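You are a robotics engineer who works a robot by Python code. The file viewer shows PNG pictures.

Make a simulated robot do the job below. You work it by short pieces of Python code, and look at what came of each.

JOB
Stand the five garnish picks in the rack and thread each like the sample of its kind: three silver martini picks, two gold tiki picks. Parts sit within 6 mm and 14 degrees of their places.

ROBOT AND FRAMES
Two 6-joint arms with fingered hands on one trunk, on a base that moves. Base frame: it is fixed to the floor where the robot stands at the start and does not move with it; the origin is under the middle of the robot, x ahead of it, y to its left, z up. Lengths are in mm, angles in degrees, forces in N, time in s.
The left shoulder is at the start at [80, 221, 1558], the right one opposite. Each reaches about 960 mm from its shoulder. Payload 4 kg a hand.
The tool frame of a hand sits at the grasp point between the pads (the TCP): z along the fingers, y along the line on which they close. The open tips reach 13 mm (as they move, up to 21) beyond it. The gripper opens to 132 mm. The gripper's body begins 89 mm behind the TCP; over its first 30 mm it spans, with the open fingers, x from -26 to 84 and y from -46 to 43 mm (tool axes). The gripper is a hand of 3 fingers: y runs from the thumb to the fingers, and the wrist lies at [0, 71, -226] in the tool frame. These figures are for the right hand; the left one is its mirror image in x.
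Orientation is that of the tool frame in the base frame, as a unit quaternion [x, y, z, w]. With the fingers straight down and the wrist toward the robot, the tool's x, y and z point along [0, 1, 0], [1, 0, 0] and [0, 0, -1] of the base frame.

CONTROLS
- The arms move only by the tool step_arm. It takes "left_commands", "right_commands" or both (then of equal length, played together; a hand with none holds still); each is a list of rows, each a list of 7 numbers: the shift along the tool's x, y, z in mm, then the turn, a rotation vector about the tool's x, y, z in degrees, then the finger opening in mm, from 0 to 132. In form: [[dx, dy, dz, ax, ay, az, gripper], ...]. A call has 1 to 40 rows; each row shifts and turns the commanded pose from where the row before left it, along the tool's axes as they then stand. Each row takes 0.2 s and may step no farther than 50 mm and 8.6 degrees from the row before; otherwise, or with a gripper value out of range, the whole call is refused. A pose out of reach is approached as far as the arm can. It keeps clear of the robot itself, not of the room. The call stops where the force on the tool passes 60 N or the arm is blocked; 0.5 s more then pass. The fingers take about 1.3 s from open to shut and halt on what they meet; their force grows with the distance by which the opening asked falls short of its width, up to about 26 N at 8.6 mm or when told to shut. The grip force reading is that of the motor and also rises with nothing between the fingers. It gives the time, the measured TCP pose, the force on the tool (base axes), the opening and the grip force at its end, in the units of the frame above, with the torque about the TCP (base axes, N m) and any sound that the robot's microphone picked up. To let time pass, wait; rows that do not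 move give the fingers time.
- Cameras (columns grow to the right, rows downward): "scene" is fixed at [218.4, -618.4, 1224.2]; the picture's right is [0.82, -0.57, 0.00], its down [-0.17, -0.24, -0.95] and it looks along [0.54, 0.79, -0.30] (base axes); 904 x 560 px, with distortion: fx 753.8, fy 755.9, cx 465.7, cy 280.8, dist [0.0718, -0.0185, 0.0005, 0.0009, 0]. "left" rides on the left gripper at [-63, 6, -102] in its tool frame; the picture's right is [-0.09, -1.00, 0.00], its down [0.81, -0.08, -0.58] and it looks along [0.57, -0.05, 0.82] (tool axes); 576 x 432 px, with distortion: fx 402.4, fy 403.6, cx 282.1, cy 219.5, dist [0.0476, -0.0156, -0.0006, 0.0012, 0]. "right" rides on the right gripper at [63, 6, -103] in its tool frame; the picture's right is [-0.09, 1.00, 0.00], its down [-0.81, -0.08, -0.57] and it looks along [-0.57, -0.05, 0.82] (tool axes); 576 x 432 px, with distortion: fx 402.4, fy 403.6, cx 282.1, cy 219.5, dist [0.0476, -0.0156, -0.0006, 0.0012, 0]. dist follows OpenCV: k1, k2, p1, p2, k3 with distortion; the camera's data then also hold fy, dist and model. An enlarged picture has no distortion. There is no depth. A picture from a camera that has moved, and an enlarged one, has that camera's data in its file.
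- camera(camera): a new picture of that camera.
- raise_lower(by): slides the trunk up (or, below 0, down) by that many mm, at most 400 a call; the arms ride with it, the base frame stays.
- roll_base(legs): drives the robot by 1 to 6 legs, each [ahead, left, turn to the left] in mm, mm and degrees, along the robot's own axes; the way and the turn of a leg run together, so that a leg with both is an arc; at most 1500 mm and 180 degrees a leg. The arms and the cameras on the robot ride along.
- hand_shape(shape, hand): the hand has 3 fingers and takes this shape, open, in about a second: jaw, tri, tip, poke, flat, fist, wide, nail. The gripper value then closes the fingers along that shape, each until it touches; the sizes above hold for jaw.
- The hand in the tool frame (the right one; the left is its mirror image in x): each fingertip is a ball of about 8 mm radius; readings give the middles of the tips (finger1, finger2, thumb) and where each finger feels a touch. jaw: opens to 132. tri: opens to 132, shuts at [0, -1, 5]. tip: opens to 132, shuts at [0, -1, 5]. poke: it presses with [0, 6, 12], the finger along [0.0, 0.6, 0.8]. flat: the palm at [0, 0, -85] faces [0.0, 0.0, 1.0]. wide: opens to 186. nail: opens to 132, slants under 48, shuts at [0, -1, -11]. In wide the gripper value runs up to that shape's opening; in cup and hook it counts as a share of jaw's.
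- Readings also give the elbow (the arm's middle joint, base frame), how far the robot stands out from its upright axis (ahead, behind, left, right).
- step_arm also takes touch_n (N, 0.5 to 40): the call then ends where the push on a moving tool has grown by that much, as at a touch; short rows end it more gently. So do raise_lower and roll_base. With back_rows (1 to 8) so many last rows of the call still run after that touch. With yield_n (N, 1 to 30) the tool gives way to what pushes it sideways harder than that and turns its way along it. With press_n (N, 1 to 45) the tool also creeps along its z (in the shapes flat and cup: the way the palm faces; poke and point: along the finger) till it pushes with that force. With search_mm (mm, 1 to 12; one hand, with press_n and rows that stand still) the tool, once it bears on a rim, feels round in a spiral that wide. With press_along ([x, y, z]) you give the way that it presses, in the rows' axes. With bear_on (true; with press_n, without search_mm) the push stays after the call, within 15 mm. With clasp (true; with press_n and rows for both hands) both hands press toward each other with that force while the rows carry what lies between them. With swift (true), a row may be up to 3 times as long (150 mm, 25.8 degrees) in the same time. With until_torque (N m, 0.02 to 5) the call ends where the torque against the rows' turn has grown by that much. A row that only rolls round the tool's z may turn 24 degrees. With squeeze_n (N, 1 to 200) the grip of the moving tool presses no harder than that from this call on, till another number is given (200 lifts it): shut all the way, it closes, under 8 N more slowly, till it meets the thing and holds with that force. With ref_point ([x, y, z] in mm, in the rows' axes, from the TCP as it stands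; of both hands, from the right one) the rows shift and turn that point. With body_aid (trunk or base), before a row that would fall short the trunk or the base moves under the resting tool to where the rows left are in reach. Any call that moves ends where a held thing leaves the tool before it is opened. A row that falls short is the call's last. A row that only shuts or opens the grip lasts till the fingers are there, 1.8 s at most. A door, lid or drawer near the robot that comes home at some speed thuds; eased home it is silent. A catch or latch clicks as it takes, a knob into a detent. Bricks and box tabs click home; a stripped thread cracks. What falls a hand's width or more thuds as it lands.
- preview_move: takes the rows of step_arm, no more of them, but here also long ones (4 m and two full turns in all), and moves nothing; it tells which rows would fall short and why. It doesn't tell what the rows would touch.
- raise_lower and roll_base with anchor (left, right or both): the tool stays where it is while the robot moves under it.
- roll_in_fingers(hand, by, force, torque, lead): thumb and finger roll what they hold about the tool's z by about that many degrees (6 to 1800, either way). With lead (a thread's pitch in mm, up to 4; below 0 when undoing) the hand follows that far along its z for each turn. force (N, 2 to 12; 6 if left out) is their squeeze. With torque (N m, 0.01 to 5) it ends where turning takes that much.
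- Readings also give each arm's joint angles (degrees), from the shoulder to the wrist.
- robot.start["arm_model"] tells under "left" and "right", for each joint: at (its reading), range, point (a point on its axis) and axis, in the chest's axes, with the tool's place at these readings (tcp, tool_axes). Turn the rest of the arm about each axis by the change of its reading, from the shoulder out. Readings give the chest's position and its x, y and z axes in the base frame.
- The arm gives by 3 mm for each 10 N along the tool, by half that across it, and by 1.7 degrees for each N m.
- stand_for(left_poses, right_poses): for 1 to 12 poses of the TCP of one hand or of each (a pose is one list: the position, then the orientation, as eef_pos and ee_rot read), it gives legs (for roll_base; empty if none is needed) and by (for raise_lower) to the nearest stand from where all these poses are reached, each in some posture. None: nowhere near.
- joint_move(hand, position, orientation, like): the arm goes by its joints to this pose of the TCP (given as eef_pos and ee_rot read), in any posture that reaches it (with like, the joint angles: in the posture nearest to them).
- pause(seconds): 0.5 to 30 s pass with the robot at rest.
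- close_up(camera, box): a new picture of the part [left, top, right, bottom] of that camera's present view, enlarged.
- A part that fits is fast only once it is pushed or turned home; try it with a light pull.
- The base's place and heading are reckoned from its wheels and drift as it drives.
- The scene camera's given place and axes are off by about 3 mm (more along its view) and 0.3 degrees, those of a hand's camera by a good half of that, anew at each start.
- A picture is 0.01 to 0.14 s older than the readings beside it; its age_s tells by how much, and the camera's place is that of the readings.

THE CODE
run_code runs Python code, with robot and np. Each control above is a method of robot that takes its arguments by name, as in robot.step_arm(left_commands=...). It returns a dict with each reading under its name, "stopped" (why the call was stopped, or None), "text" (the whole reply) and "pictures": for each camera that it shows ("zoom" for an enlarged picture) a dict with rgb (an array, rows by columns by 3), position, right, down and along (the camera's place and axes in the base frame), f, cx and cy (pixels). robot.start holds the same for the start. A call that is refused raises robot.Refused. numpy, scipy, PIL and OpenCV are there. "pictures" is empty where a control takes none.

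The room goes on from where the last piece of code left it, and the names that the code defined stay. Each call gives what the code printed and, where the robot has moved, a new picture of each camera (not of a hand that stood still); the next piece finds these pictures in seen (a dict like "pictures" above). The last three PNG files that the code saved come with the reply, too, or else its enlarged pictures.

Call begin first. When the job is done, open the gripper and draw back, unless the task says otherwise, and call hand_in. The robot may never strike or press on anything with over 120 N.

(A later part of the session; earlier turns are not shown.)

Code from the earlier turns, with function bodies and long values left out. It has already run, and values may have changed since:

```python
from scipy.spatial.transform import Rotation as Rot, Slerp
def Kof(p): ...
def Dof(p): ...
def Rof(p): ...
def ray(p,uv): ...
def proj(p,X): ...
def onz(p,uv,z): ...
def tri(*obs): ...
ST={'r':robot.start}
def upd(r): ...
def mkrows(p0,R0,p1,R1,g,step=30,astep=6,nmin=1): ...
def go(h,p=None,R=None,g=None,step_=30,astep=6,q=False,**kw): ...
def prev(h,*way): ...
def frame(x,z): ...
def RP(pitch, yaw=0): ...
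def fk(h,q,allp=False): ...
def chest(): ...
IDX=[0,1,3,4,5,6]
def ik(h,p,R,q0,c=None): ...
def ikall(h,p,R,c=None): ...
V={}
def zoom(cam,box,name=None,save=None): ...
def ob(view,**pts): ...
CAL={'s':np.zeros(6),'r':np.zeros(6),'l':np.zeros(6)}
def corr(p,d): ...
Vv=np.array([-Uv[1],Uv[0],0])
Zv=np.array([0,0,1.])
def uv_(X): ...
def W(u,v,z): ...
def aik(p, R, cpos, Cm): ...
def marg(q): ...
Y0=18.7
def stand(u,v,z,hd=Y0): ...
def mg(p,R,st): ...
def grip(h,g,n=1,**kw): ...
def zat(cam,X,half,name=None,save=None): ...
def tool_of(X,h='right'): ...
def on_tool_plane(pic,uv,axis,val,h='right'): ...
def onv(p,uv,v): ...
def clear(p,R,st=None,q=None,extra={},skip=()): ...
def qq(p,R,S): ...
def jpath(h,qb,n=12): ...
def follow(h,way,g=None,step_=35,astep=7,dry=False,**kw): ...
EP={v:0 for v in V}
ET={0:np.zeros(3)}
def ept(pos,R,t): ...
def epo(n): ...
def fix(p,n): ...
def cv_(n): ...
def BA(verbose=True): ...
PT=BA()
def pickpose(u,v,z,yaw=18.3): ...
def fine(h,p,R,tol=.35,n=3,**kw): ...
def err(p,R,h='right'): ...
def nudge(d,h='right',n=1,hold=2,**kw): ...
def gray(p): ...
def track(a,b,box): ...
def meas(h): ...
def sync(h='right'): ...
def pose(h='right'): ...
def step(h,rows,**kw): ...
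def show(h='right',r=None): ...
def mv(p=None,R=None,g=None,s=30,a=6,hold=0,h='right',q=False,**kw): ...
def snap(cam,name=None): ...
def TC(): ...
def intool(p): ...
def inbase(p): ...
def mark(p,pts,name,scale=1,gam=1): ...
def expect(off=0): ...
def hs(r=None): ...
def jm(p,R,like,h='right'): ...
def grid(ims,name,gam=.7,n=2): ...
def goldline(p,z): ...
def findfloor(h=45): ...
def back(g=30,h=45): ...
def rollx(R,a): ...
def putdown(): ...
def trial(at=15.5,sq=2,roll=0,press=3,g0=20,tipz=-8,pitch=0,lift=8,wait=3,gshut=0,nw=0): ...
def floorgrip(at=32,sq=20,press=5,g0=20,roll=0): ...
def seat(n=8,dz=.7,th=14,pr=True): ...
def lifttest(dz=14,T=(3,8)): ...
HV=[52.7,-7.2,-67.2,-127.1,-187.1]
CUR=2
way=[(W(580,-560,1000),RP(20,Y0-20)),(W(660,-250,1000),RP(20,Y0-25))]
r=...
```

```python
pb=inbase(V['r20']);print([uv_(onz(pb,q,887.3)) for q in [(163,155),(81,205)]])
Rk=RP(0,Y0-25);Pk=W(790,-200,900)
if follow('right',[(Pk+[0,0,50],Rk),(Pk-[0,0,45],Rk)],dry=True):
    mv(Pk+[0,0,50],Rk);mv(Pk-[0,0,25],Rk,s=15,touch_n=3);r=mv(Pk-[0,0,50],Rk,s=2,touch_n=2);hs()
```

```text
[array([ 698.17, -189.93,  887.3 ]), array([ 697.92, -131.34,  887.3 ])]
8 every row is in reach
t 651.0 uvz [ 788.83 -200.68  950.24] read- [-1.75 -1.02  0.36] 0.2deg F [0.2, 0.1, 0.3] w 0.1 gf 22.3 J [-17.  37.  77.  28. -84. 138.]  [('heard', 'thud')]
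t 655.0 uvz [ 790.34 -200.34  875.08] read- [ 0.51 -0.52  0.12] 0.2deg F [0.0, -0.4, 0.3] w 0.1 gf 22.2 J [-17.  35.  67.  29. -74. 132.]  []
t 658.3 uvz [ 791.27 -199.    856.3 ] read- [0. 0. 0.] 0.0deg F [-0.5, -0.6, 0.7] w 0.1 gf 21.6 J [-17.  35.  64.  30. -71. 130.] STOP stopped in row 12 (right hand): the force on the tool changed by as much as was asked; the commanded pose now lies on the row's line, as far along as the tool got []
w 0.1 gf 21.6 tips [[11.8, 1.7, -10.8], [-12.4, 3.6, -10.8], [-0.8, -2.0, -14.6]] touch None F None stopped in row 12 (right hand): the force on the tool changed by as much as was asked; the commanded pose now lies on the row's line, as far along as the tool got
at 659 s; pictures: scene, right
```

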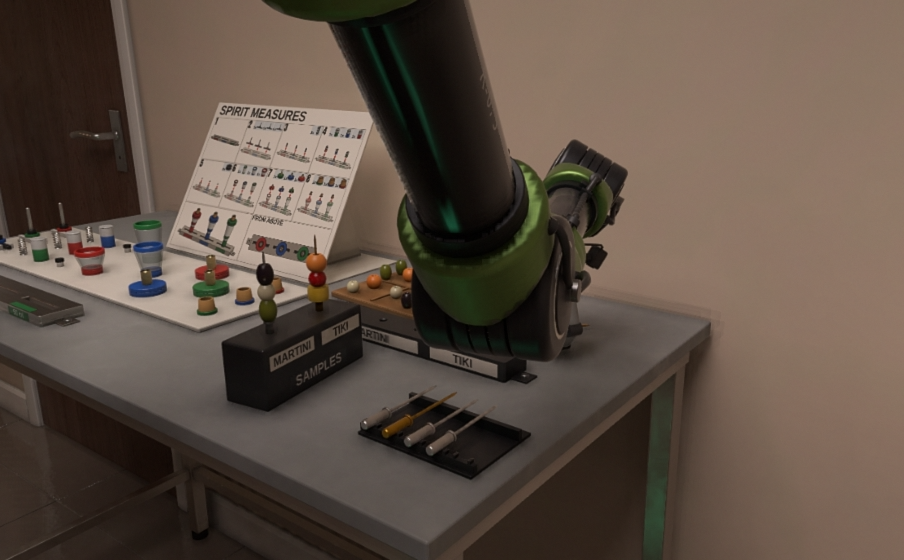

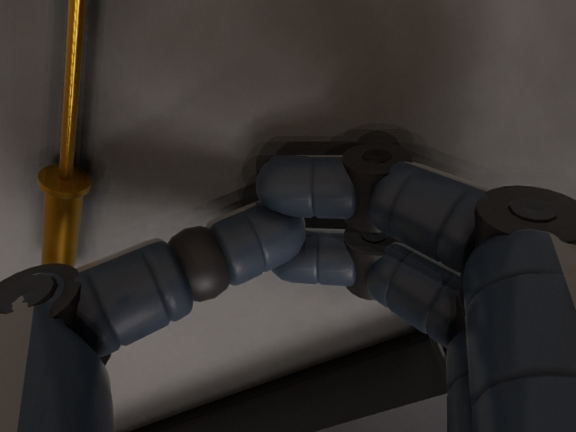

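```python
mv(pose()[0]+[0,0,60],s=20);step('right',[[0,0,0,0,0,0,110]]*2,squeeze_n=200)
mv(W(770,-90,1010),RP(35,Y0-5),hold=2);p=snap('right','r21')
mark(inbase(p),[PT[k] for k in PT if k[0] in 'GOPBCWH'],'a.png',2,.8)
```

```text
t 661.9 uvz [ 790.71 -199.27  915.9 ] read- [-0.84 -0.41 -0.6 ] 0.0deg F [0.2, 0.1, 0.7] w 0.1 gf 21.5 J [-17.  36.  72.  28. -79. 135.]  []
t 665.5 uvz [ 769.93  -89.94 1010.56] read- [-0.1   0.08  0.84] 0.4deg F [-0.22, 0.27, -0.01] w 110.1 gf 0.0 J [-33.  29.  93.  14. -73. 118.]  []
at 665 s; pictures: scene, right, a.png
```

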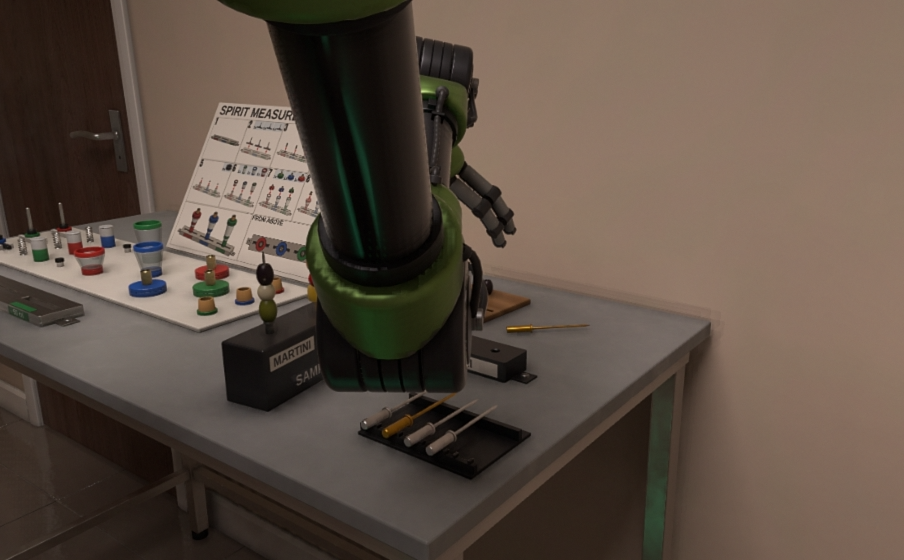

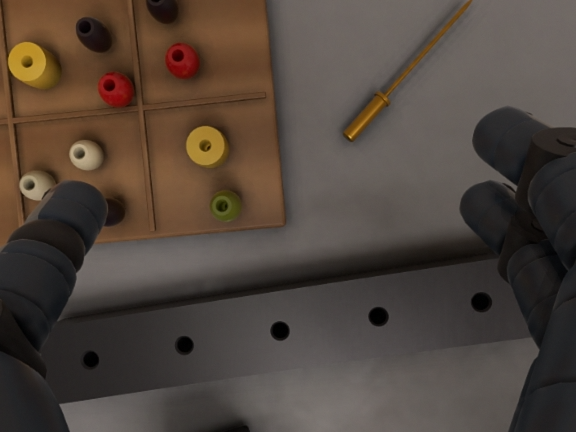

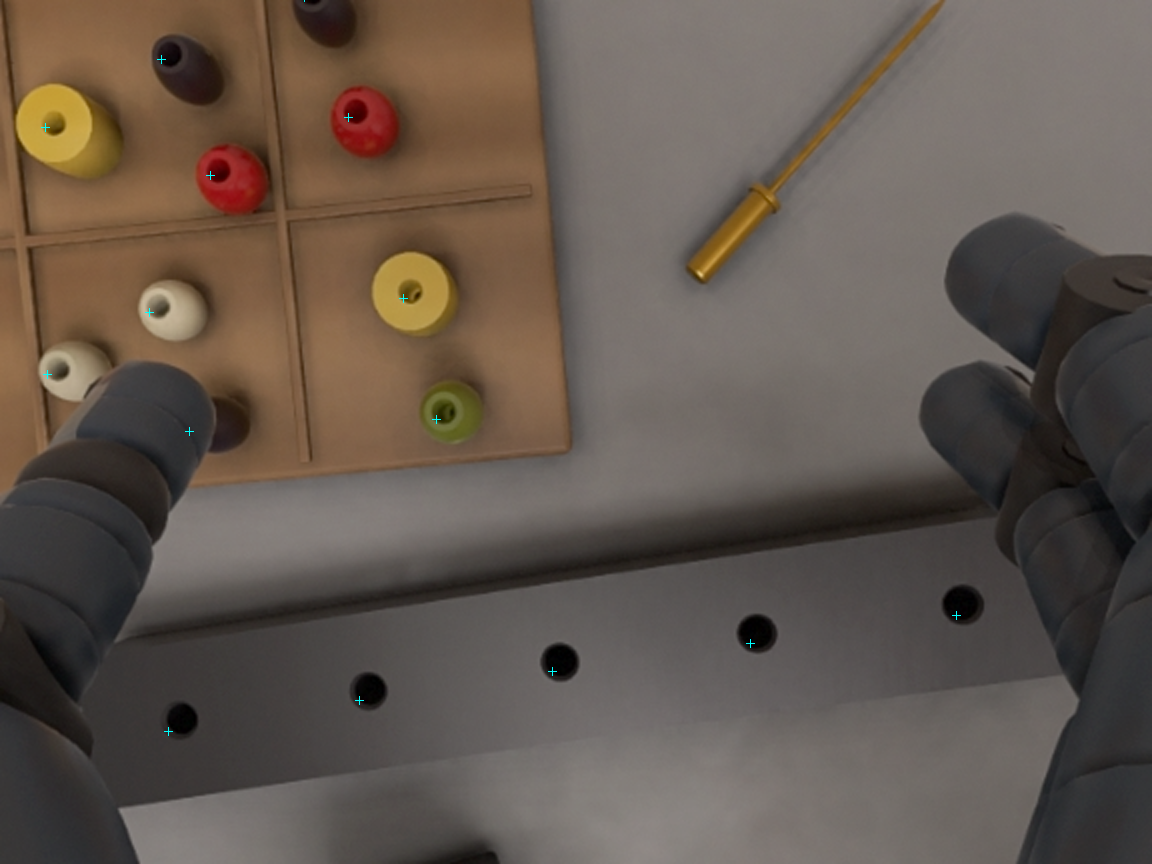

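```python
zoom('right',[60,280,300,400],'r21a','a.png');zoom('right',[260,250,520,370],'r21b','b.png');zoom('right',[150,110,290,230],'r21c','c.png')
for k in ('r21a','r21b','r21c'): EP[k]=CUR
MY=np.diag([1,-1,1.]);MX=np.diag([-1,1,1.])
def aikL(p,R,c,C):
    pl=MY@(C.T@(np.array(p)-c))+[0,-3.5,0];Rl=MY@C.T@R@MX
    return aik(pl,Rl,np.zeros(3),np.eye(3))
c,C=chest();print(aikL(*meas('left'),c,C),ST['r']['left_joint angles'])
LC=np.array([-63,6,-102.]);pl0=robot.start['pictures']['left'];RL0=Rot.from_quat(robot.start['left_ee_rot']).as_matrix();RLC=RL0.T@Rof(pl0)
def leftlook(Cpos,target,roll):
    al=target-Cpos;al/=np.linalg.norm(al);rt=np.cross(al,Zv);rt/=np.linalg.norm(rt);Rc=np.array([rt,np.cross(al,rt),al]).T@Rot.from_euler('z',roll,degrees=True).as_matrix()
    R=Rc@RLC.T;return Cpos-R@LC,R
out=[]
for u in (350,400,450):
  for v in (-60,-20,20):
    for z in (1120,1170,1220):
      for roll in range(-180,180,20):
        P,R=leftlook(W(u,v,z),W(698,-190,900),roll);s=aikL(P,R,c,C)
        if s and marg(s[0])>12:
            pts=np.array([uv_(P+R@t) for t in [(12,84,13),(-12,84,13),(0,-84,13),(0,71,-226)]])
            out.append((round(marg(s[0])),u,v,z,roll,np.round(s[0][IDX]).tolist(),round(pts[:3,2].min()),round(pts[:3,1].min()),np.round(pts[3]).tolist()))
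out.sort(reverse=True)
for o in out[:20]: print(o)
```

```text
[array([ 77.5 ,   4.74,   0.  , 119.94, -24.35, -84.94, -39.42]), array([ 77.5 ,   4.74,   0.  , 119.94, 155.65,  84.94, 140.58])] [78.4, 4.7, 0.0, 120.1, -23.6, -84.6, -40.2]
(14, 450, 20, 1120, -40, [31.0, -32.0, 133.0, 102.0, -84.0, 35.0], 1008, -119, [335.0, 90.0, 1046.0])
(14, 450, -20, 1120, -20, [25.0, -30.0, 133.0, 94.0, -88.0, 23.0], 1027, -156, [354.0, 78.0, 1052.0])
(13, 450, 20, 1120, -20, [34.0, -24.0, 129.0, 100.0, -102.0, 26.0], 1030, -123, [366.0, 126.0, 1047.0])
at 665 s; pictures: a.png, b.png, c.png
```

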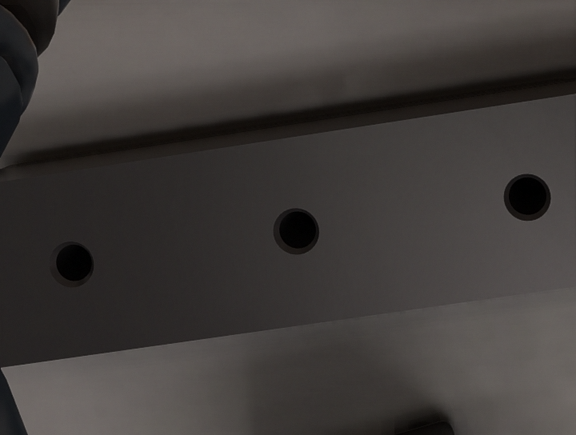

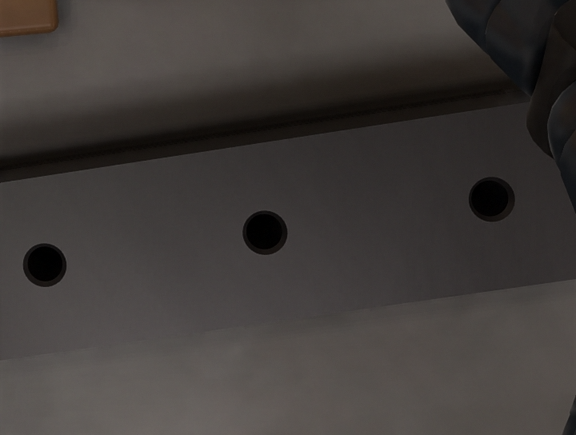

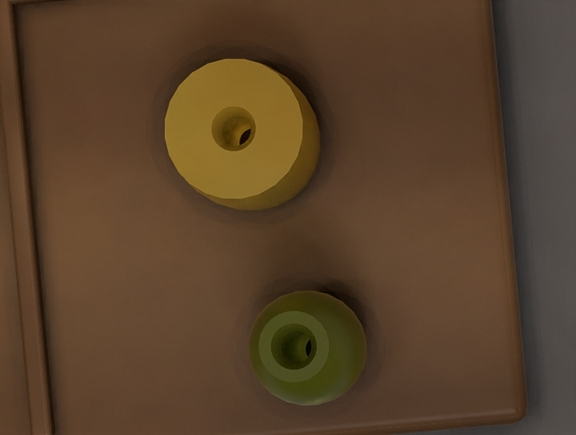

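```python
ob('r21a',H1=(72.5,264),H2=(296.5,231),H3=(527,197));ob('r21b',H4=(265,232.5),H5=(492,199));ob('r21c',P2=(233.5,128.5),G3=(294,346.5))
import inspect
PT=BA(False);print(ET,CAL);print({k:uv_(PT[k]) for k in PT if k[0] in 'He'})
out=[]
for u in (400,450,500,550):
  for v in (-20,40,100,160):
    for z in (1170,1230,1290):
      Cp=W(u,v,z);T=W(698,-190,900);az=np.degrees(np.arctan2(-190-v,698-u))
      if az<-58: continue
      for dv,dz in [(0,0),(120,0),(0,-120),(120,-120),(0,120),(120,120)]:
       for roll in range(-180,180,30):
        P,R=leftlook(Cp,T+W(dv*.6,dv*.8,dz),roll);s=aikL(P,R,c,C)
        if s and marg(s[0])>12:
            pts=np.array([uv_(P+R@t) for t in [(12,84,13),(-12,84,13),(0,-84,13),(0,71,-226)]])
            if pts[:3,2].min()>1075 and pts[:3,1].min()>-80 and pts[3,2]>1110: out.append((round(marg(s[0])),u,v,z,dv,dz,roll,round(az),np.round(s[0][IDX]).tolist(),round(pts[:3,2].min()),round(pts[:3,1].min()),np.round(pts[3]).tolist()))
out.sort(key=lambda o:-o[7]-o[0]);print(len(out))
for o in out[:14]: print(o)
```

```text
{0: array([ 1.65, -4.06, -0.15]), 1: array([ 1.02, -0.68,  0.14])} {'s': array([-0.16, -4.87,  4.62,  0.25, -0.15,  0.17]), 'r': array([-0.71, -1.86,  0.39, -0.01,  0.25,  0.13]), 'l': array([ 0., -0.,  0., -0., -0.,  0.])}
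{'e0': array([ 483.  , -179.9 ,  878.64]), 'e1': array([ 482.15, -208.41,  878.97]), 'e2': array([ 482.34, -236.37,  878.95]), 'e3': array([ 482.31, -264.23,  878.89]), 'e4': array([ 481.93, -292.61,  879.18]), 'H2': array([697.18,  -8.35, 886.93]), 'H3': array([696.87, -68.25, 887.06]), 'H4': array([ 696.48, -128.2 ,  887.17]), 'H1': array([697.54,  51.57, 886.27]), 'H5': array([ 696.05, -188.16,  887.43])}
2
(15, 450, 160, 1230, 120, 120, -30, -55, [54.0, -7.0, 131.0, 118.0, -100.0, 55.0], 1140, 18, [355.0, 239.0, 1139.0])
(12, 500, 100, 1290, 0, 120, -30, -56, [41.0, 6.0, 134.0, 118.0, -103.0, 73.0], 1183, -52, [424.0, 215.0, 1223.0])
at 665 s; pictures: none, as the robot has not moved
```

```python
PLc,RLc=leftlook(W(450,160,1230),W(698,-190,900)+W(72,96,120),-30);qb=aikL(PLc,RLc,c,C)[0];print(qb,uv_(PLc))
def lpathprint(way):
    for P,R in way:
        pts=np.array([uv_(P+R@t) for t in [(0,0,0),(0,50,-40),(0,-50,-40),(-80,0,-103),(0,71,-226)]]);print(pts[0],'minz',round(pts[:,2].min()),'wrist',pts[4])
qm=qb.copy();qm[0]=80;qm[1]=10
lpathprint(jpath('left',qm,6));print();lpathprint(jpath('left',qb,6))
```

```text
[  53.75   -6.78    0.    131.37  118.46 -100.26   54.88] [ 537.82   94.64 1180.75]
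[ 326.58  553.73 1049.04] minz 1010 wrist [ 254.68  358.5  1162.31]
[ 383.16  531.1  1087.61] minz 1043 wrist [ 252.06  355.54 1177.64]
[ 430.16  492.2  1131.2 ] minz 1093 wrist [ 249.36  351.97 1192.53]
[ 464.59  435.91 1178.04] minz 1153 wrist [ 246.61  347.8  1206.96]
[ 479.85  363.04 1225.84] minz 1215 wrist [ 243.86  343.05 1220.89]
[ 467.86  278.91 1269.66] minz 1234 wrist [ 241.14  337.74 1234.3 ]

[ 364.94  526.67 1021.53] minz 985 wrist [ 279.78  343.1  1144.68]
[ 453.37  468.44 1034.46] minz 994 wrist [ 300.17  324.07 1143.1 ]
[ 522.09  389.58 1056.65] minz 1026 wrist [ 318.3   303.97 1141.81]
[ 564.98  294.49 1088.9 ] minz 1076 wrist [ 334.14  283.02 1140.8 ]
[ 573.93  191.76 1131.45] minz 1131 wrist [ 347.69  261.43 1140.07]
[ 542.8    95.76 1180.71] minz 1140 wrist [ 358.98  239.4  1139.62]
at 665 s; pictures: none, as the robot has not moved
```

```python
sync('left');way=jpath('left',qb,20)
if follow('left',way[:18],dry=True): follow('left',way,g=132)
snap('left','l1')
RI=RP(89,Y0+68);H5=PT['H5'];H4=PT['H4']
way=[(W(700,-200,1020),RP(45,Y0+15)),(W(696,-200,1000),RP(80,Y0+60)),(W(696,-185,945),RI),(W(696,-185,915),RI)]
follow('right',way,dry=True)
```

```text
36 every row is in reach
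t 674.0 uvz [ 541.61   94.76 1180.58] read- [-1.33  0.23 -0.48] 0.1deg F [0.1, 0.1, -0.7] w 131.2 gf 0.0 J [  54.   -7.  132.  119. -100.   55.]  []
16 every row is in reach
at 674 s; pictures: scene, left
```

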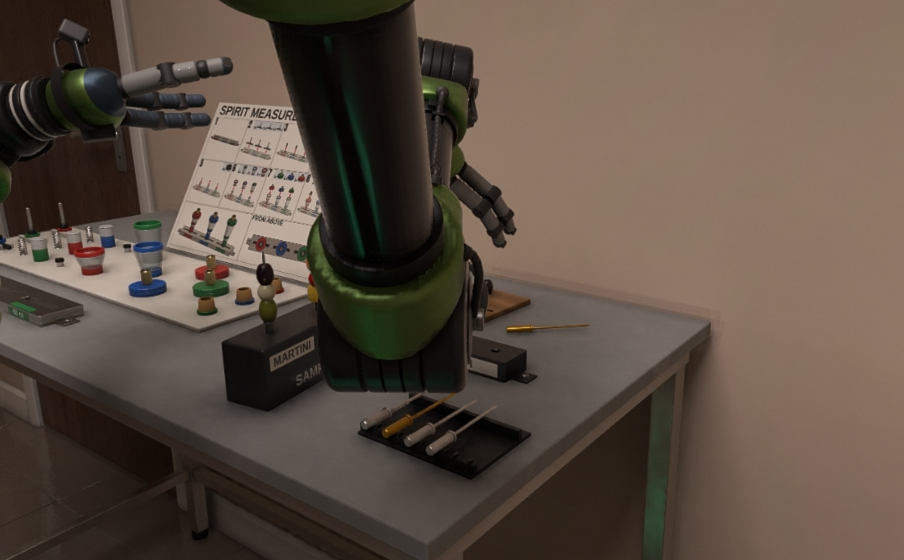

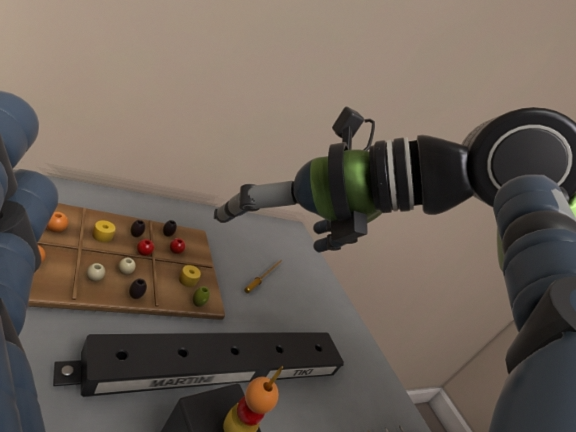

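```python
follow('right',way[:2],g=16);mv(W(696,-183,945),RI,s=12,touch_n=4);mv(W(696,-183,924),RI,s=4,touch_n=3,hold=1)
zat('left',W(690,-240,900),90,'l2','a.png');zat('right',H5,25,'r22','b.png');EP['l2']=EP['r22']=CUR
zoom('scene',[480,250,904,512],save='c.png')
```

```text
t 677.3 uvz [ 696.36 -200.46 1000.52] read- [ 0.54 -0.69  0.78] 0.1deg F [-0.6, 0.1, -0.7] w 16.6 gf 0.1 J [  -1.   10.   94.   84. -100.   20.]  []
t 680.1 uvz [ 695.39 -183.39  945.04] read- [-0.91 -0.58  0.06] 0.2deg F [-0.2, 0.5, -0.3] w 16.6 gf 0.1 J [  -2.   15.   72.   89. -104.   -2.]  []
t 681.8 uvz [ 696.11 -183.12  924.18] read- [ 0.64 -0.67  1.02] 0.2deg F [0.2, 0.3, 0.4] w 16.6 gf 0.0 J [  -2.   16.   67.   88. -104.   -6.]  []
at 682 s; pictures: scene, right, a.png, b.png, c.png
```

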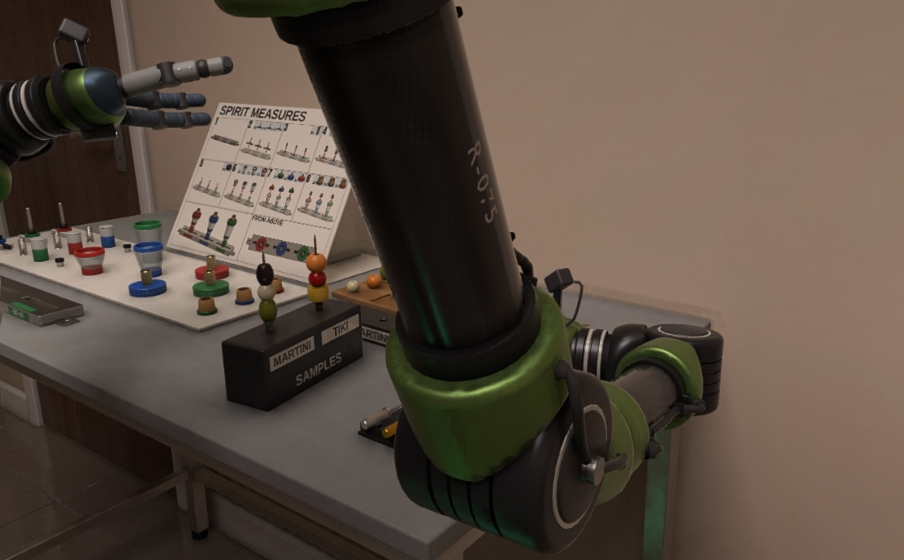

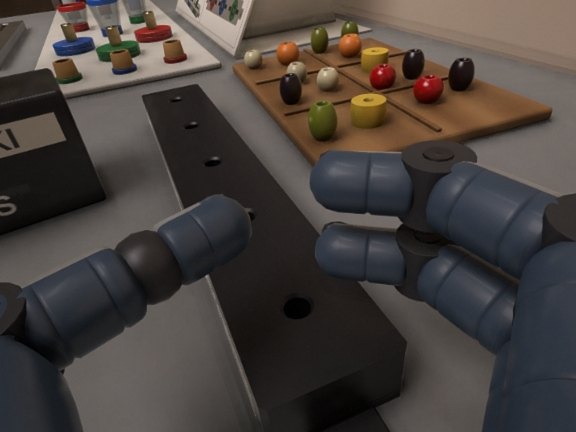

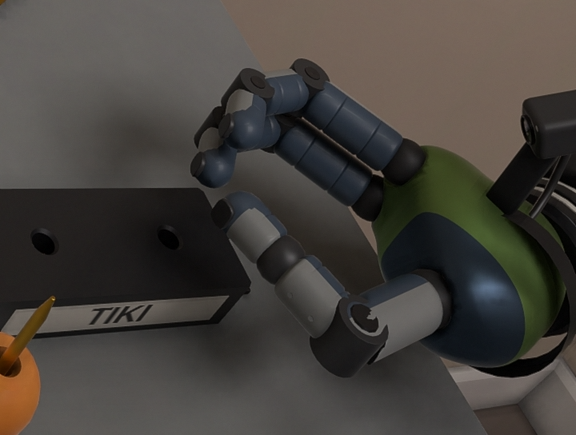

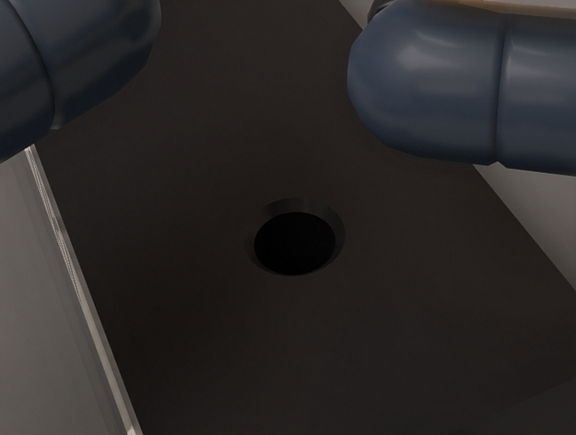

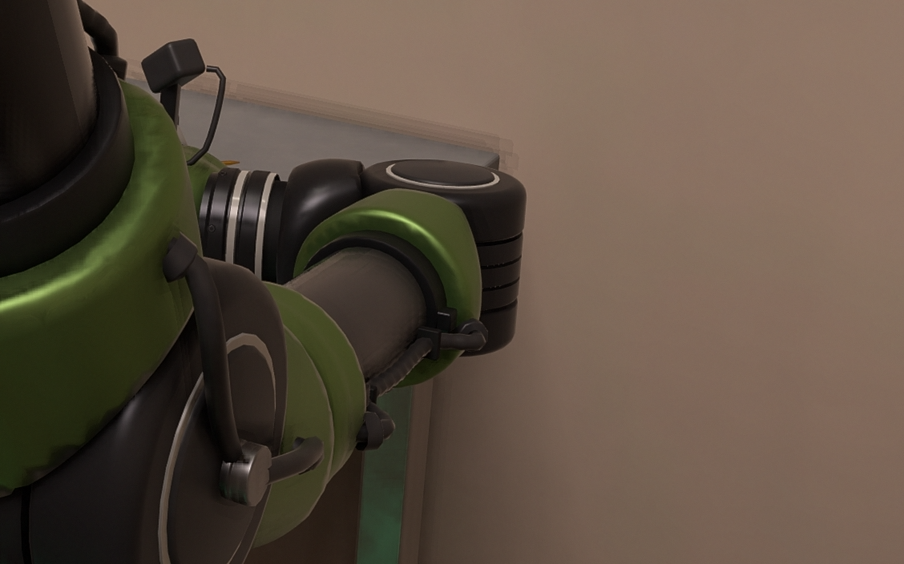

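```python
ZT=876.0
def traypose(k,at=41,roll=6,tz=-8):
    E=uv_(PT[k]);R=rollx(RP(0,Y0-.4),roll);return W(E[0]+at,E[1]-.3,ZT)-R@[0,-.5,tz],R
pg,Rg=traypose('e3')
mv(W(696,-195,990),RI,s=15)
way=[(W(660,-230,990),RP(55,Y0+35)),(W(560,-260,950),RP(15,Y0+5)),(pg+[0,0,30],Rg)]
def traymarks(k):
    E=uv_(PT[k]);return [W(E[0]+a,E[1]-a*.007,879) for a in (0,33,85,111)]
if follow('right',way+[(pg,Rg)],dry=True):
    follow('right',way,g=19);mv(pg+[0,0,14],Rg,s=8,hold=2,touch_n=3)
    p=snap('right');mark(inbase(p),traymarks('e3'),'a.png',2,.8)
```

```text
t 683.5 uvz [ 696.9 -194.6  990. ] read- [ 1.35  0.59 -0.  ] 0.2deg F [-0.2, 0.5, 0.0] w 16.6 gf 0.0 J [  -1.   15.   80.   91. -106.    6.]  []
19 every row is in reach
t 687.8 uvz [ 523.21 -264.    898.23] read- [-0.15  0.28  0.37] 0.1deg F [-0.3, -0.8, -0.8] w 18.5 gf 0.0 J [ -14.   -3.  123.   45. -100.  122.]  []
t 689.0 uvz [ 523.28 -264.06  881.95] read- [-0.19  0.75 -0.25] 0.3deg F [0.03, 0.1, 0.15] w 18.5 gf 0.1 J [-14.  -4. 121.  44. -98. 120.]  []
at 689 s; pictures: scene, right, a.png
```

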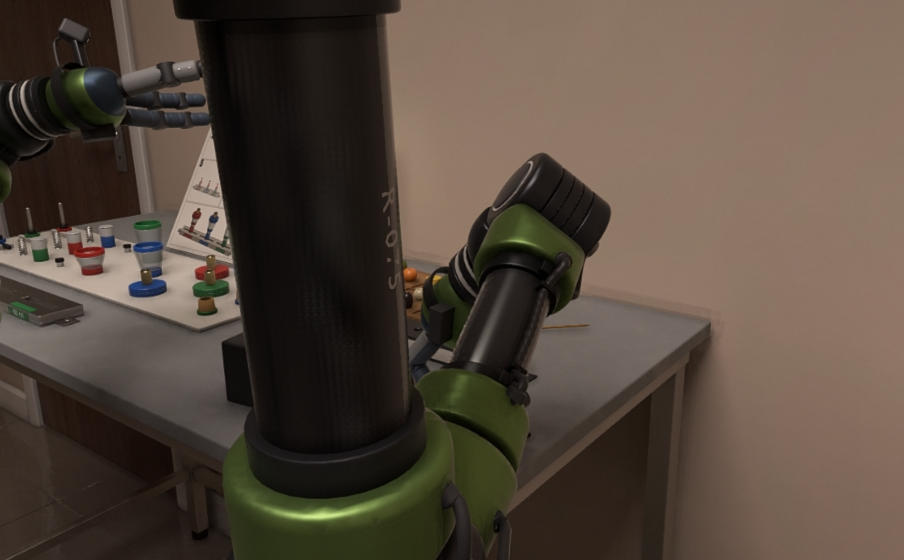

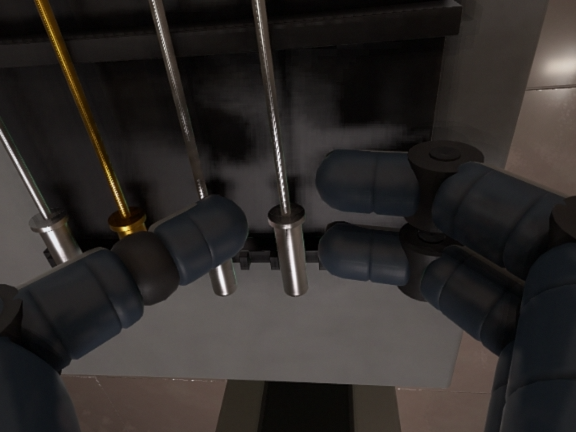

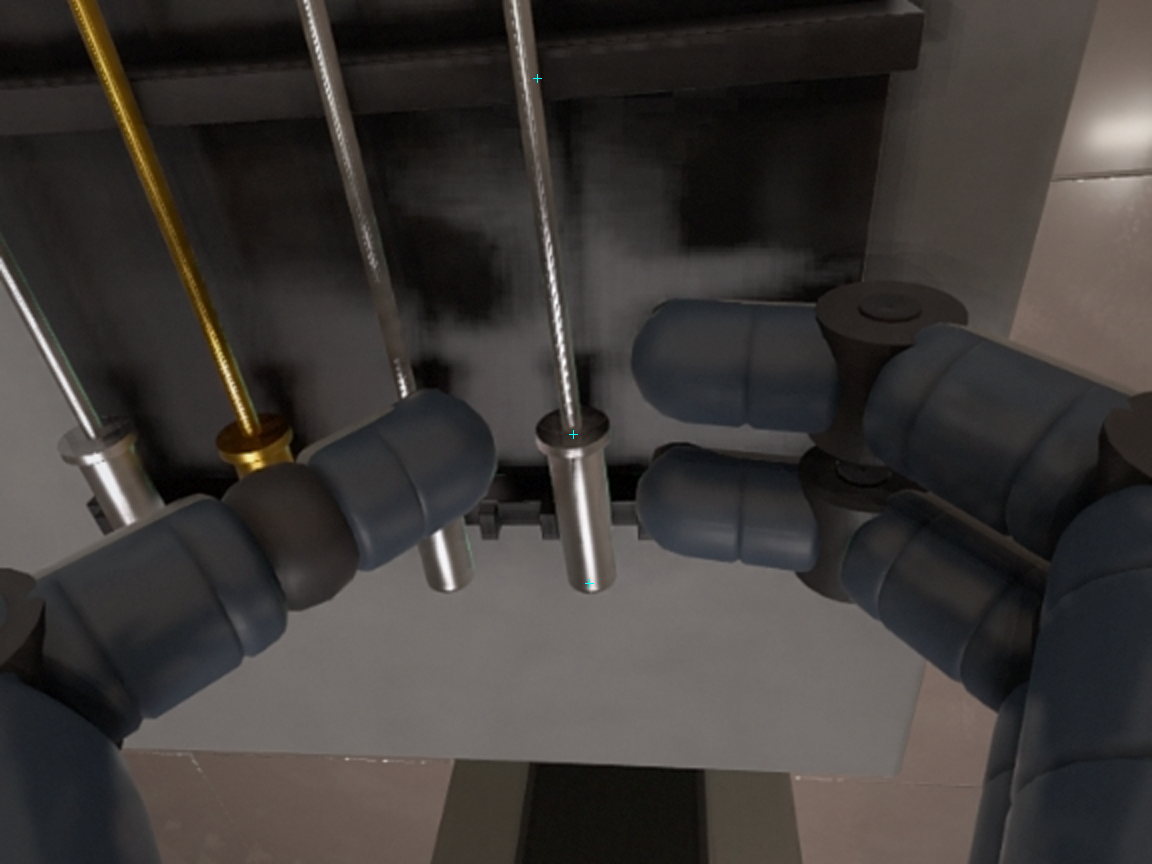

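```python
r=mv(pg,Rg,s=3,hold=2,touch_n=2);ims=[snap('right')['rgb']]
r=step('right',[[0,0,0,0,0,0,0]]*6,squeeze_n=15);hs();ims.append(snap('right')['rgb'])
ok=seat(th=12);print(ok);ims.append(snap('right')['rgb'])
if ok:
    r=mv(pose()[0]+[0,0,3],s=1.5,hold=8);hs();ims.append(snap('right')['rgb'])
grid(ims,'a.png')
```

```text
t 690.6 uvz [ 523.38 -264.27  867.89] read- [ 0.4  -0.44 -0.59] 0.3deg F [-0.06, 0.13, 0.21] w 18.5 gf 0.0 J [-14.  -4. 119.  44. -97. 118.]  []
w 0.1 gf 14.4 tips [[11.9, 4.2, -12.7], [-12.7, 9.1, -10.6], [0.0, -5.2, -14.5]] touch [[12.8, -1.2, -7.9], [-8.9, 3.5, -6.7], [-2.4, -1.9, -7.2]] F [-0.36, -0.08, 2.25] 
True
t 695.6 uvz [ 523.17 -264.48  871.05] read- [-1.2  -1.2   0.95] 0.3deg F [-0.2, -0.34, 0.78] w 0.1 gf 15.0 J [-14.  -4. 120.  44. -97. 119.]  []
w 0.1 gf 15.0 tips [[12.0, 5.0, -11.6], [-12.1, 9.0, -11.2], [-0.2, -4.0, -15.4]] touch [[13.0, -1.6, -8.0], [-8.7, 2.0, -6.0], [2.2, -2.3, -7.9]] F [-0.2, -0.34, 0.78]
at 696 s; pictures: scene, right, a.png
```

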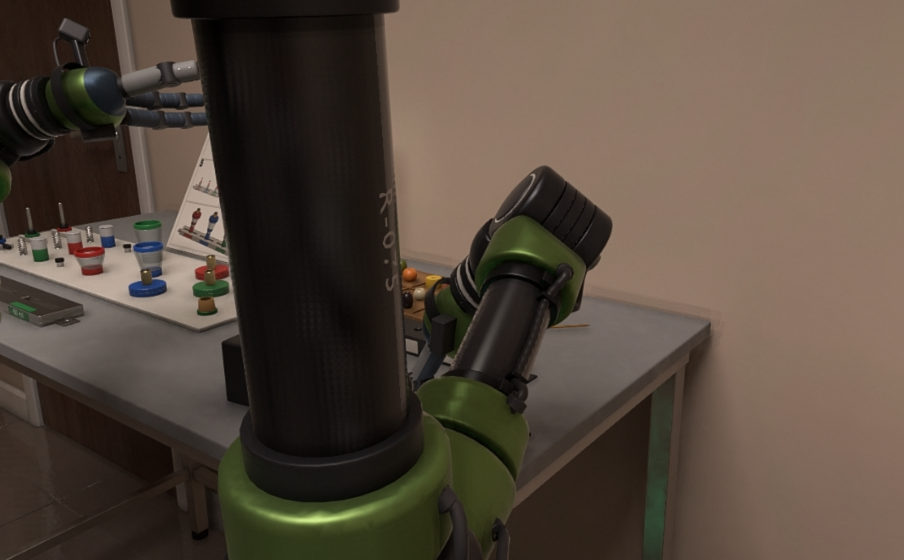

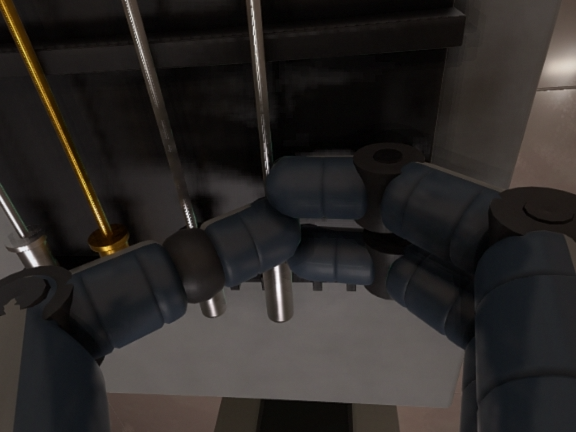

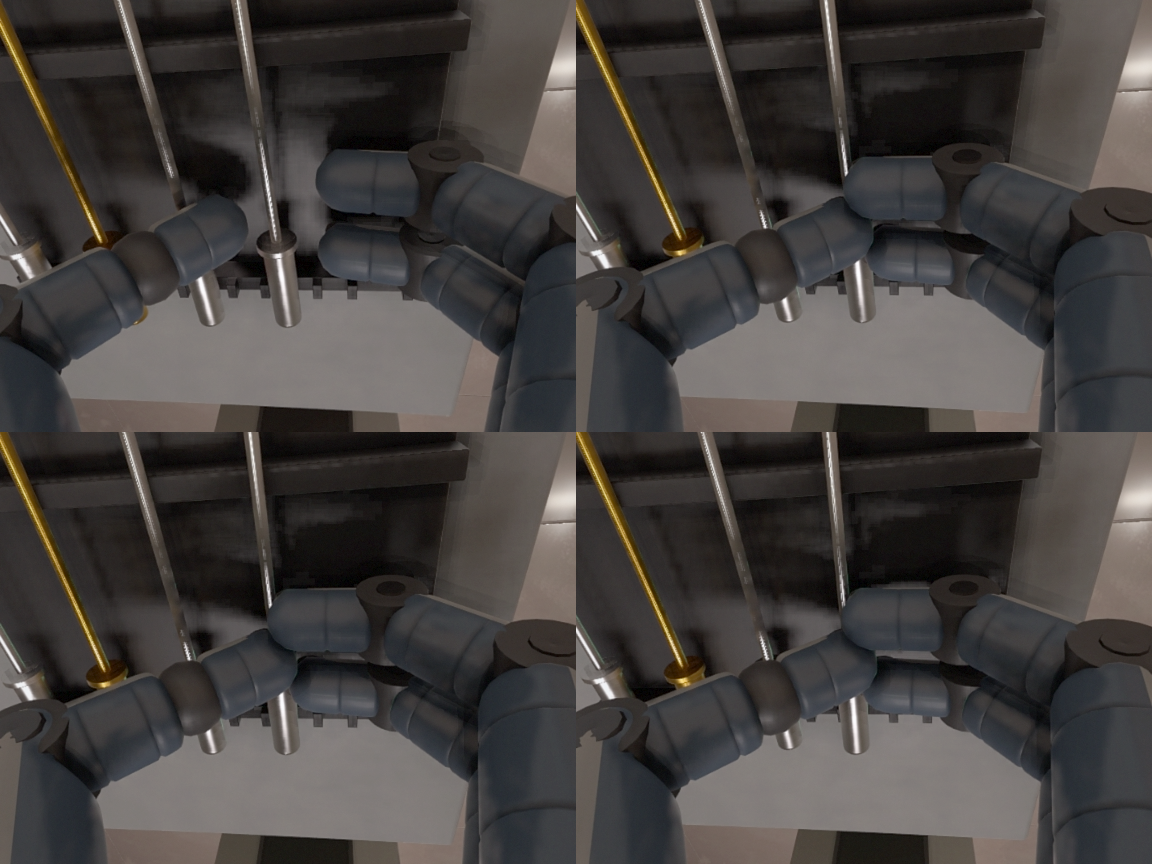

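```python
def held(th=-5.6):
    t=ST['r'].get('right_touch');return bool(t) and all(x is not None for x in t) and ST['r']['right_grasp_force']>10 and t[2][2]<th
PEND=np.array([-41,-2.5,-6.5])
def hover(H,R,h,end=None): return np.array([H[0],H[1],887+h])-R@(PEND if end is None else end)
r=mv(pose()[0]+[0,0,7],s=2.5,hold=8);hs()
if held():
    way=[(W(530,-262,900),rollx(RP(3,Y0),6)),(W(580,-250,935),RP(22,Y0+10)),(W(660,-215,955),RP(58,Y0+40)),(hover(H5,RI,22),RI)]
    follow('right',way,step_=25,astep=6);hs()
    if held():
        mv(hover(H5,RI,9),RI,s=7,hold=1);hs()
        zat('right',H5+[0,0,10],30,'r23','a.png');zat('left',H5+[0,0,40],62,'l3','b.png');zat('left',H5+[0,0,8],26,'l4','c.png');snap('right','r24');PH=pose()
```

```text
t 696.8 uvz [ 522.87 -263.34  876.  ] read- [0. 0. 0.] 0.0deg F [0.5, -0.9, 0.3] w 0.1 gf 14.6 J [-14.  -4. 120.  44. -98. 119.] STOP stopped in row 4 (right hand): the held thing left the tool; the commanded pose is now the measured one []
w 0.1 gf 14.6 tips [[12.3, 3.9, -12.0], [-12.2, 2.0, -13.0], [-0.1, -0.5, -15.5]] touch None F None stopped in row 4 (right hand): the held thing left the tool; the commanded pose is now the measured one
at 697 s; pictures: scene, right
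```

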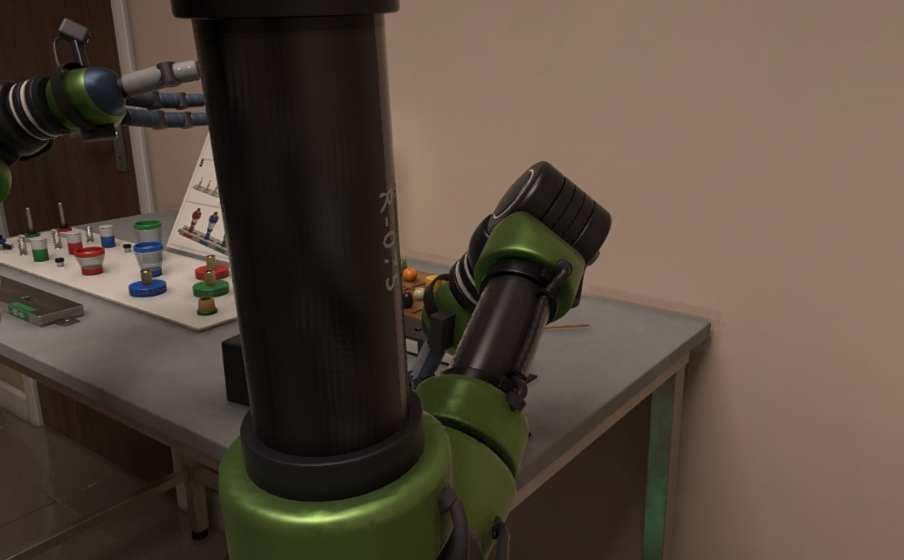

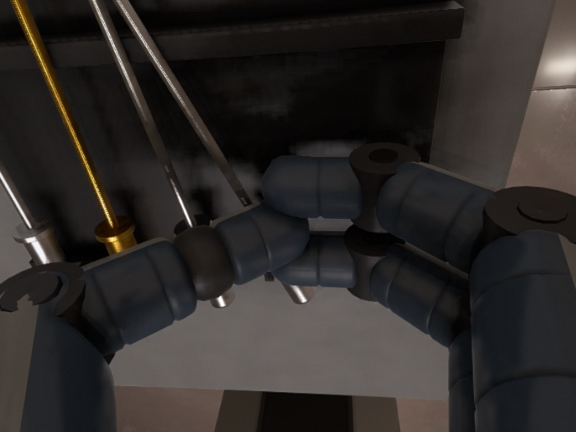

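```python
mv(pose()[0]+[0,0,25],s=8);step('right',[[0,0,0,0,0,0,70]]*2,squeeze_n=200)
mv(W(545,-245,925),RP(22,Y0),hold=2);zat('right',W(537,-240,879),62,'r25','a.png')
```

```text
t 700.4 uvz [ 522.79 -263.66  900.81] read- [-0.44 -1.83 -1.11] 0.1deg F [0.1, -0.2, -0.2] w 0.1 gf 14.5 J [ -14.   -3.  123.   45. -101.  122.]  []
t 703.1 uvz [ 545.07 -245.94  924.2 ] read- [ 0.11 -1.41 -1.2 ] 0.1deg F [0.69, 0.23, -0.1] w 70.3 gf 0.2 J [-25.  -8. 131.  27. -86. 116.]  []
at 703 s; pictures: scene, right, a.png
```

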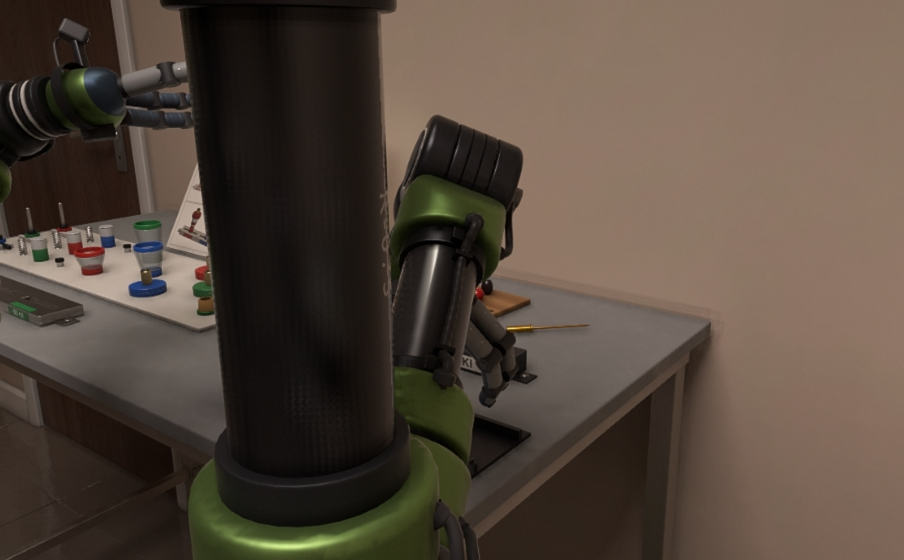

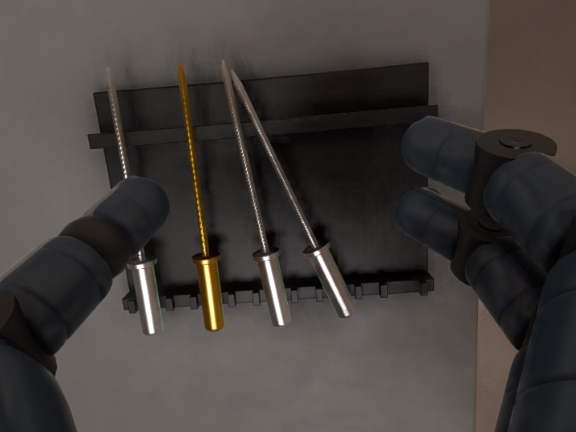

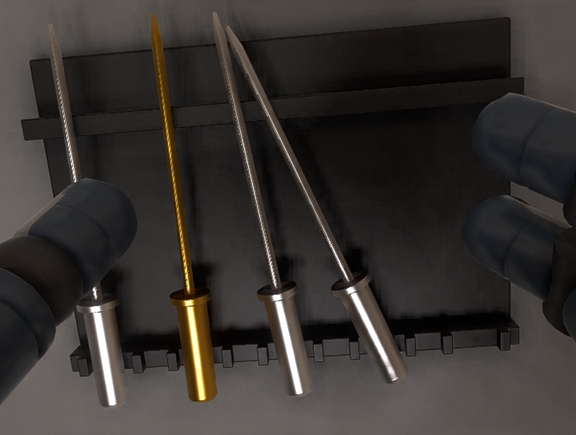

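```python
pb=inbase(V['r25'])
L3=[uv_(onz(pb,q,879)) for q in [(396,378),(350,281),(226,26)]];L2=[uv_(onz(pb,q,879)) for q in [(298,392),(276,288),(215,12)]];print(L3,L2)
vat=lambda L,u:np.interp(u,[L[1][0],L[2][0]],[L[1][1],L[2][1]])
print(vat(L3,524),vat(L2,524))
upd(robot.hand_shape(shape='jaw',hand='right'));grip('right',40,4);th=np.array(ST['r']['right_fingertips'][2])
R=RP(0,Y0);T0=W(524,(vat(L3,524)+vat(L2,524))/2-.3,876+5.5)
mv(T0+[0,0,18]-R@th,R,hold=1);r=mv(T0-R@th,R,s=2,hold=1,touch_n=1.5);ims=[snap('right')['rgb']]
if not r['stopped']:
    mv(pose()[0]-Vv*9,s=1.5,hold=1,touch_n=2);ims.append(snap('right')['rgb'])
mv(pose()[0]+[0,0,25],s=8);mv(W(545,-245,935),RP(22,Y0),g=80,hold=4);zat('right',W(537,-240,879),62,'r25','b.png');grid(ims,'a.png')
```

```text
[array([ 484.13, -268.41,  879.  ]), array([ 515.82, -256.63,  879.  ]), array([ 588.93, -228.67,  879.  ])] [array([ 481.64, -238.37,  879.  ]), array([ 515.38, -234.88,  879.  ]), array([ 592.67, -226.18,  879.  ])]
-253.50282306239828 -233.90491280367013
w 40.2 gf 0.0 tips [[11.7, 27.9, 5.3], [-12.9, 28.4, 4.7], [0.3, -29.9, 3.9]] {} None
t 707.7 uvz [ 523.98 -273.48  903.56] read- [0.43 0.64 0.24] 0.1deg F [-0.5, 0.0, -0.7] w 40.2 gf 0.0 J [ -16.   -1.  124.   39. -104.  124.]  []
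t 710.2 uvz [ 523.88 -273.94  885.4 ] read- [ 1.03 -0.22  0.  ] 0.1deg F [-0.2, -0.6, -0.4] w 40.2 gf 0.1 J [ -16.   -2.  122.   39. -102.  122.]  []
t 711.8 uvz [ 523.68 -282.73  885.53] read- [-1.14  1.23  0.77] 0.1deg F [0.4, 0.3, 0.3] w 40.2 gf 0.0 J [ -15.   -3.  122.   39. -103.  121.]  []
t 713.2 uvz [ 523.43 -282.63  910.36] read- [-1.41  0.57 -0.96] 0.2deg F [0.6, -0.3, 0.2] w 40.2 gf 0.0 J [ -15.   -1.  125.   40. -106.  124.]  []
t 714.9 uvz [ 544.8  -245.25  935.04] read- [-0.31 -0.38  0.06] 0.1deg F [0.47, 0.39, -0.09] w 79.4 gf 0.1 J [-25.  -7. 133.  27. -88. 117.]  []
at 715 s; pictures: scene, right, b.png, a.png
```

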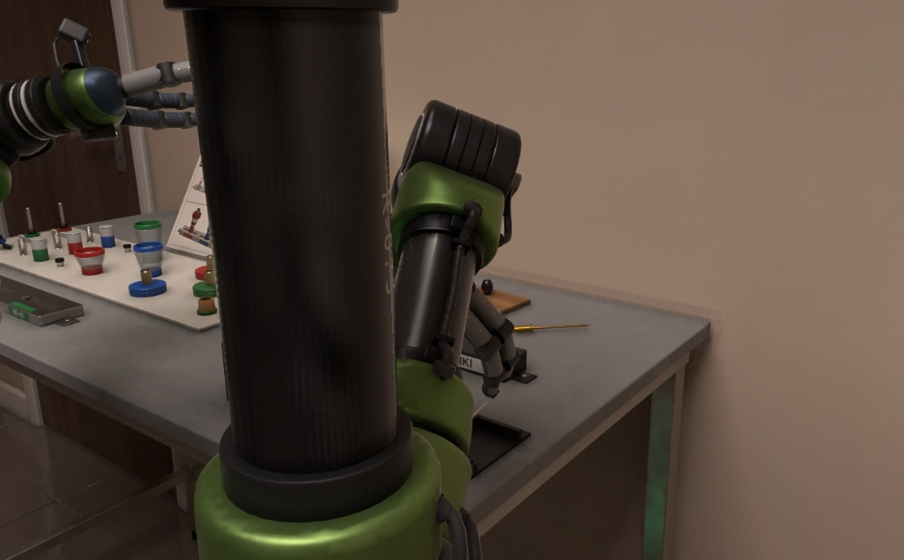

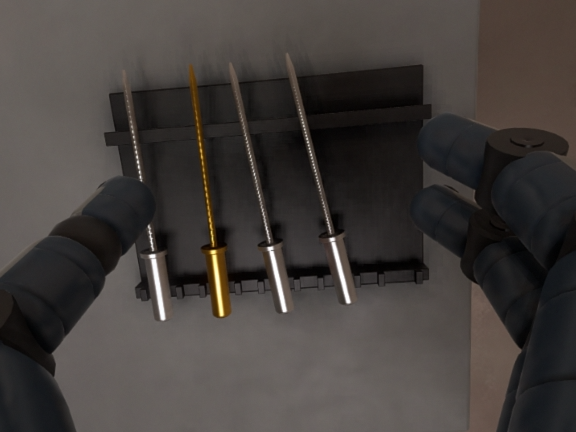

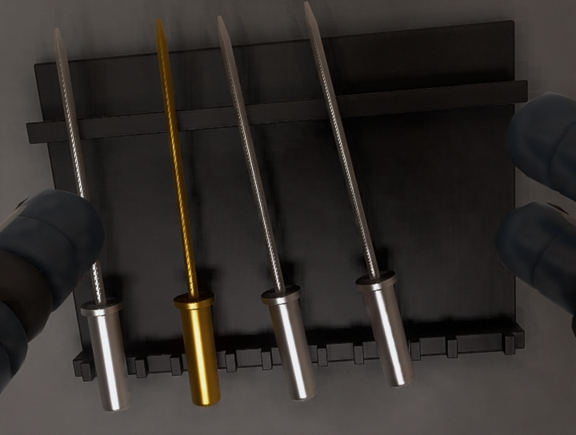

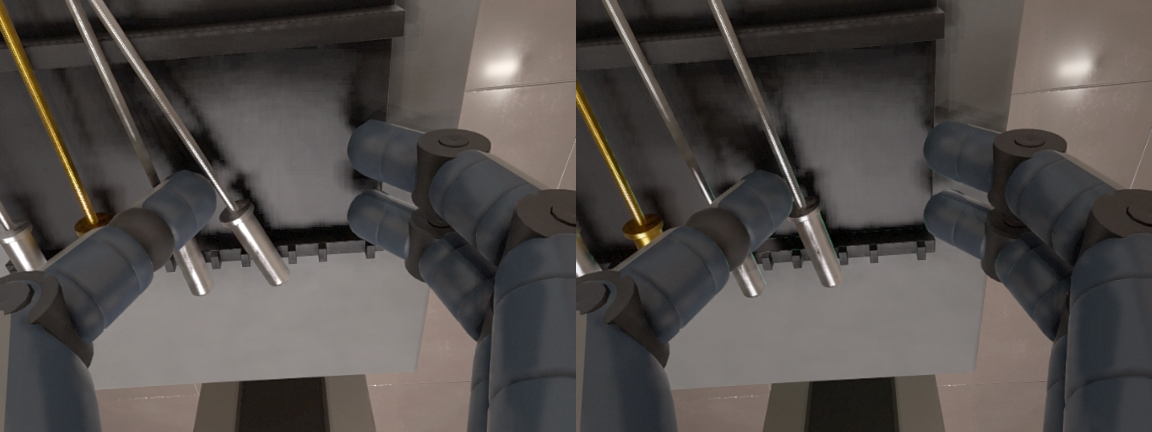

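```python
pt=intool(snap('right'))
def tplane(pic,uv,axis,val):
    o,d=ray(pic,uv);return o+d*(val-o[axis])/d[axis]
print('B collar',tplane(pt,(276,201),2,-6),'end',tplane(pt,(271,292),2,-6),'shaft',tplane(pt,(298,0),2,-6.5))
print('A collar',tplane(pt,(265,159),2,-6),'end',tplane(pt,(279,259),2,-6))
pb=inbase(V['r25'])
L3=[uv_(onz(pb,q,879)) for q in [(401,383),(375,278),(307,1)]];L2=[uv_(onz(pb,q,879)) for q in [(304,397),(280,291),(220,15)]];print(L3,L2)
print('rail',uv_(onz(pb,(430,337),874.5)),uv_(onz(pb,(430,352),874.5)),'post',uv_(onz(pb,(416,343),878)),uv_(onz(pb,(416,360),878)))
```

```text
B collar [ 3.82 -1.33 -6.  ] end [-31.53  -6.58  -6.  ] shaft [52.53  8.18 -6.5 ]
A collar [17.04 -2.89 -6.  ] end [-17.52  -2.55  -6.  ]
[array([ 484.47, -269.08,  879.  ]), array([ 517.76, -263.3 ,  879.  ]), array([ 594.38, -250.15,  879.  ])] [array([ 482.07, -239.58,  879.  ]), array([ 516.05, -235.5 ,  879.  ]), array([ 593.07, -226.91,  879.  ])]
rail [ 496.7  -279.04  874.5 ] [ 491.86 -278.84  874.5 ] post [ 496.49 -274.28  878.  ] [ 491.09 -274.03  878.  ]
at 715 s; pictures: none, as the robot has not moved
```

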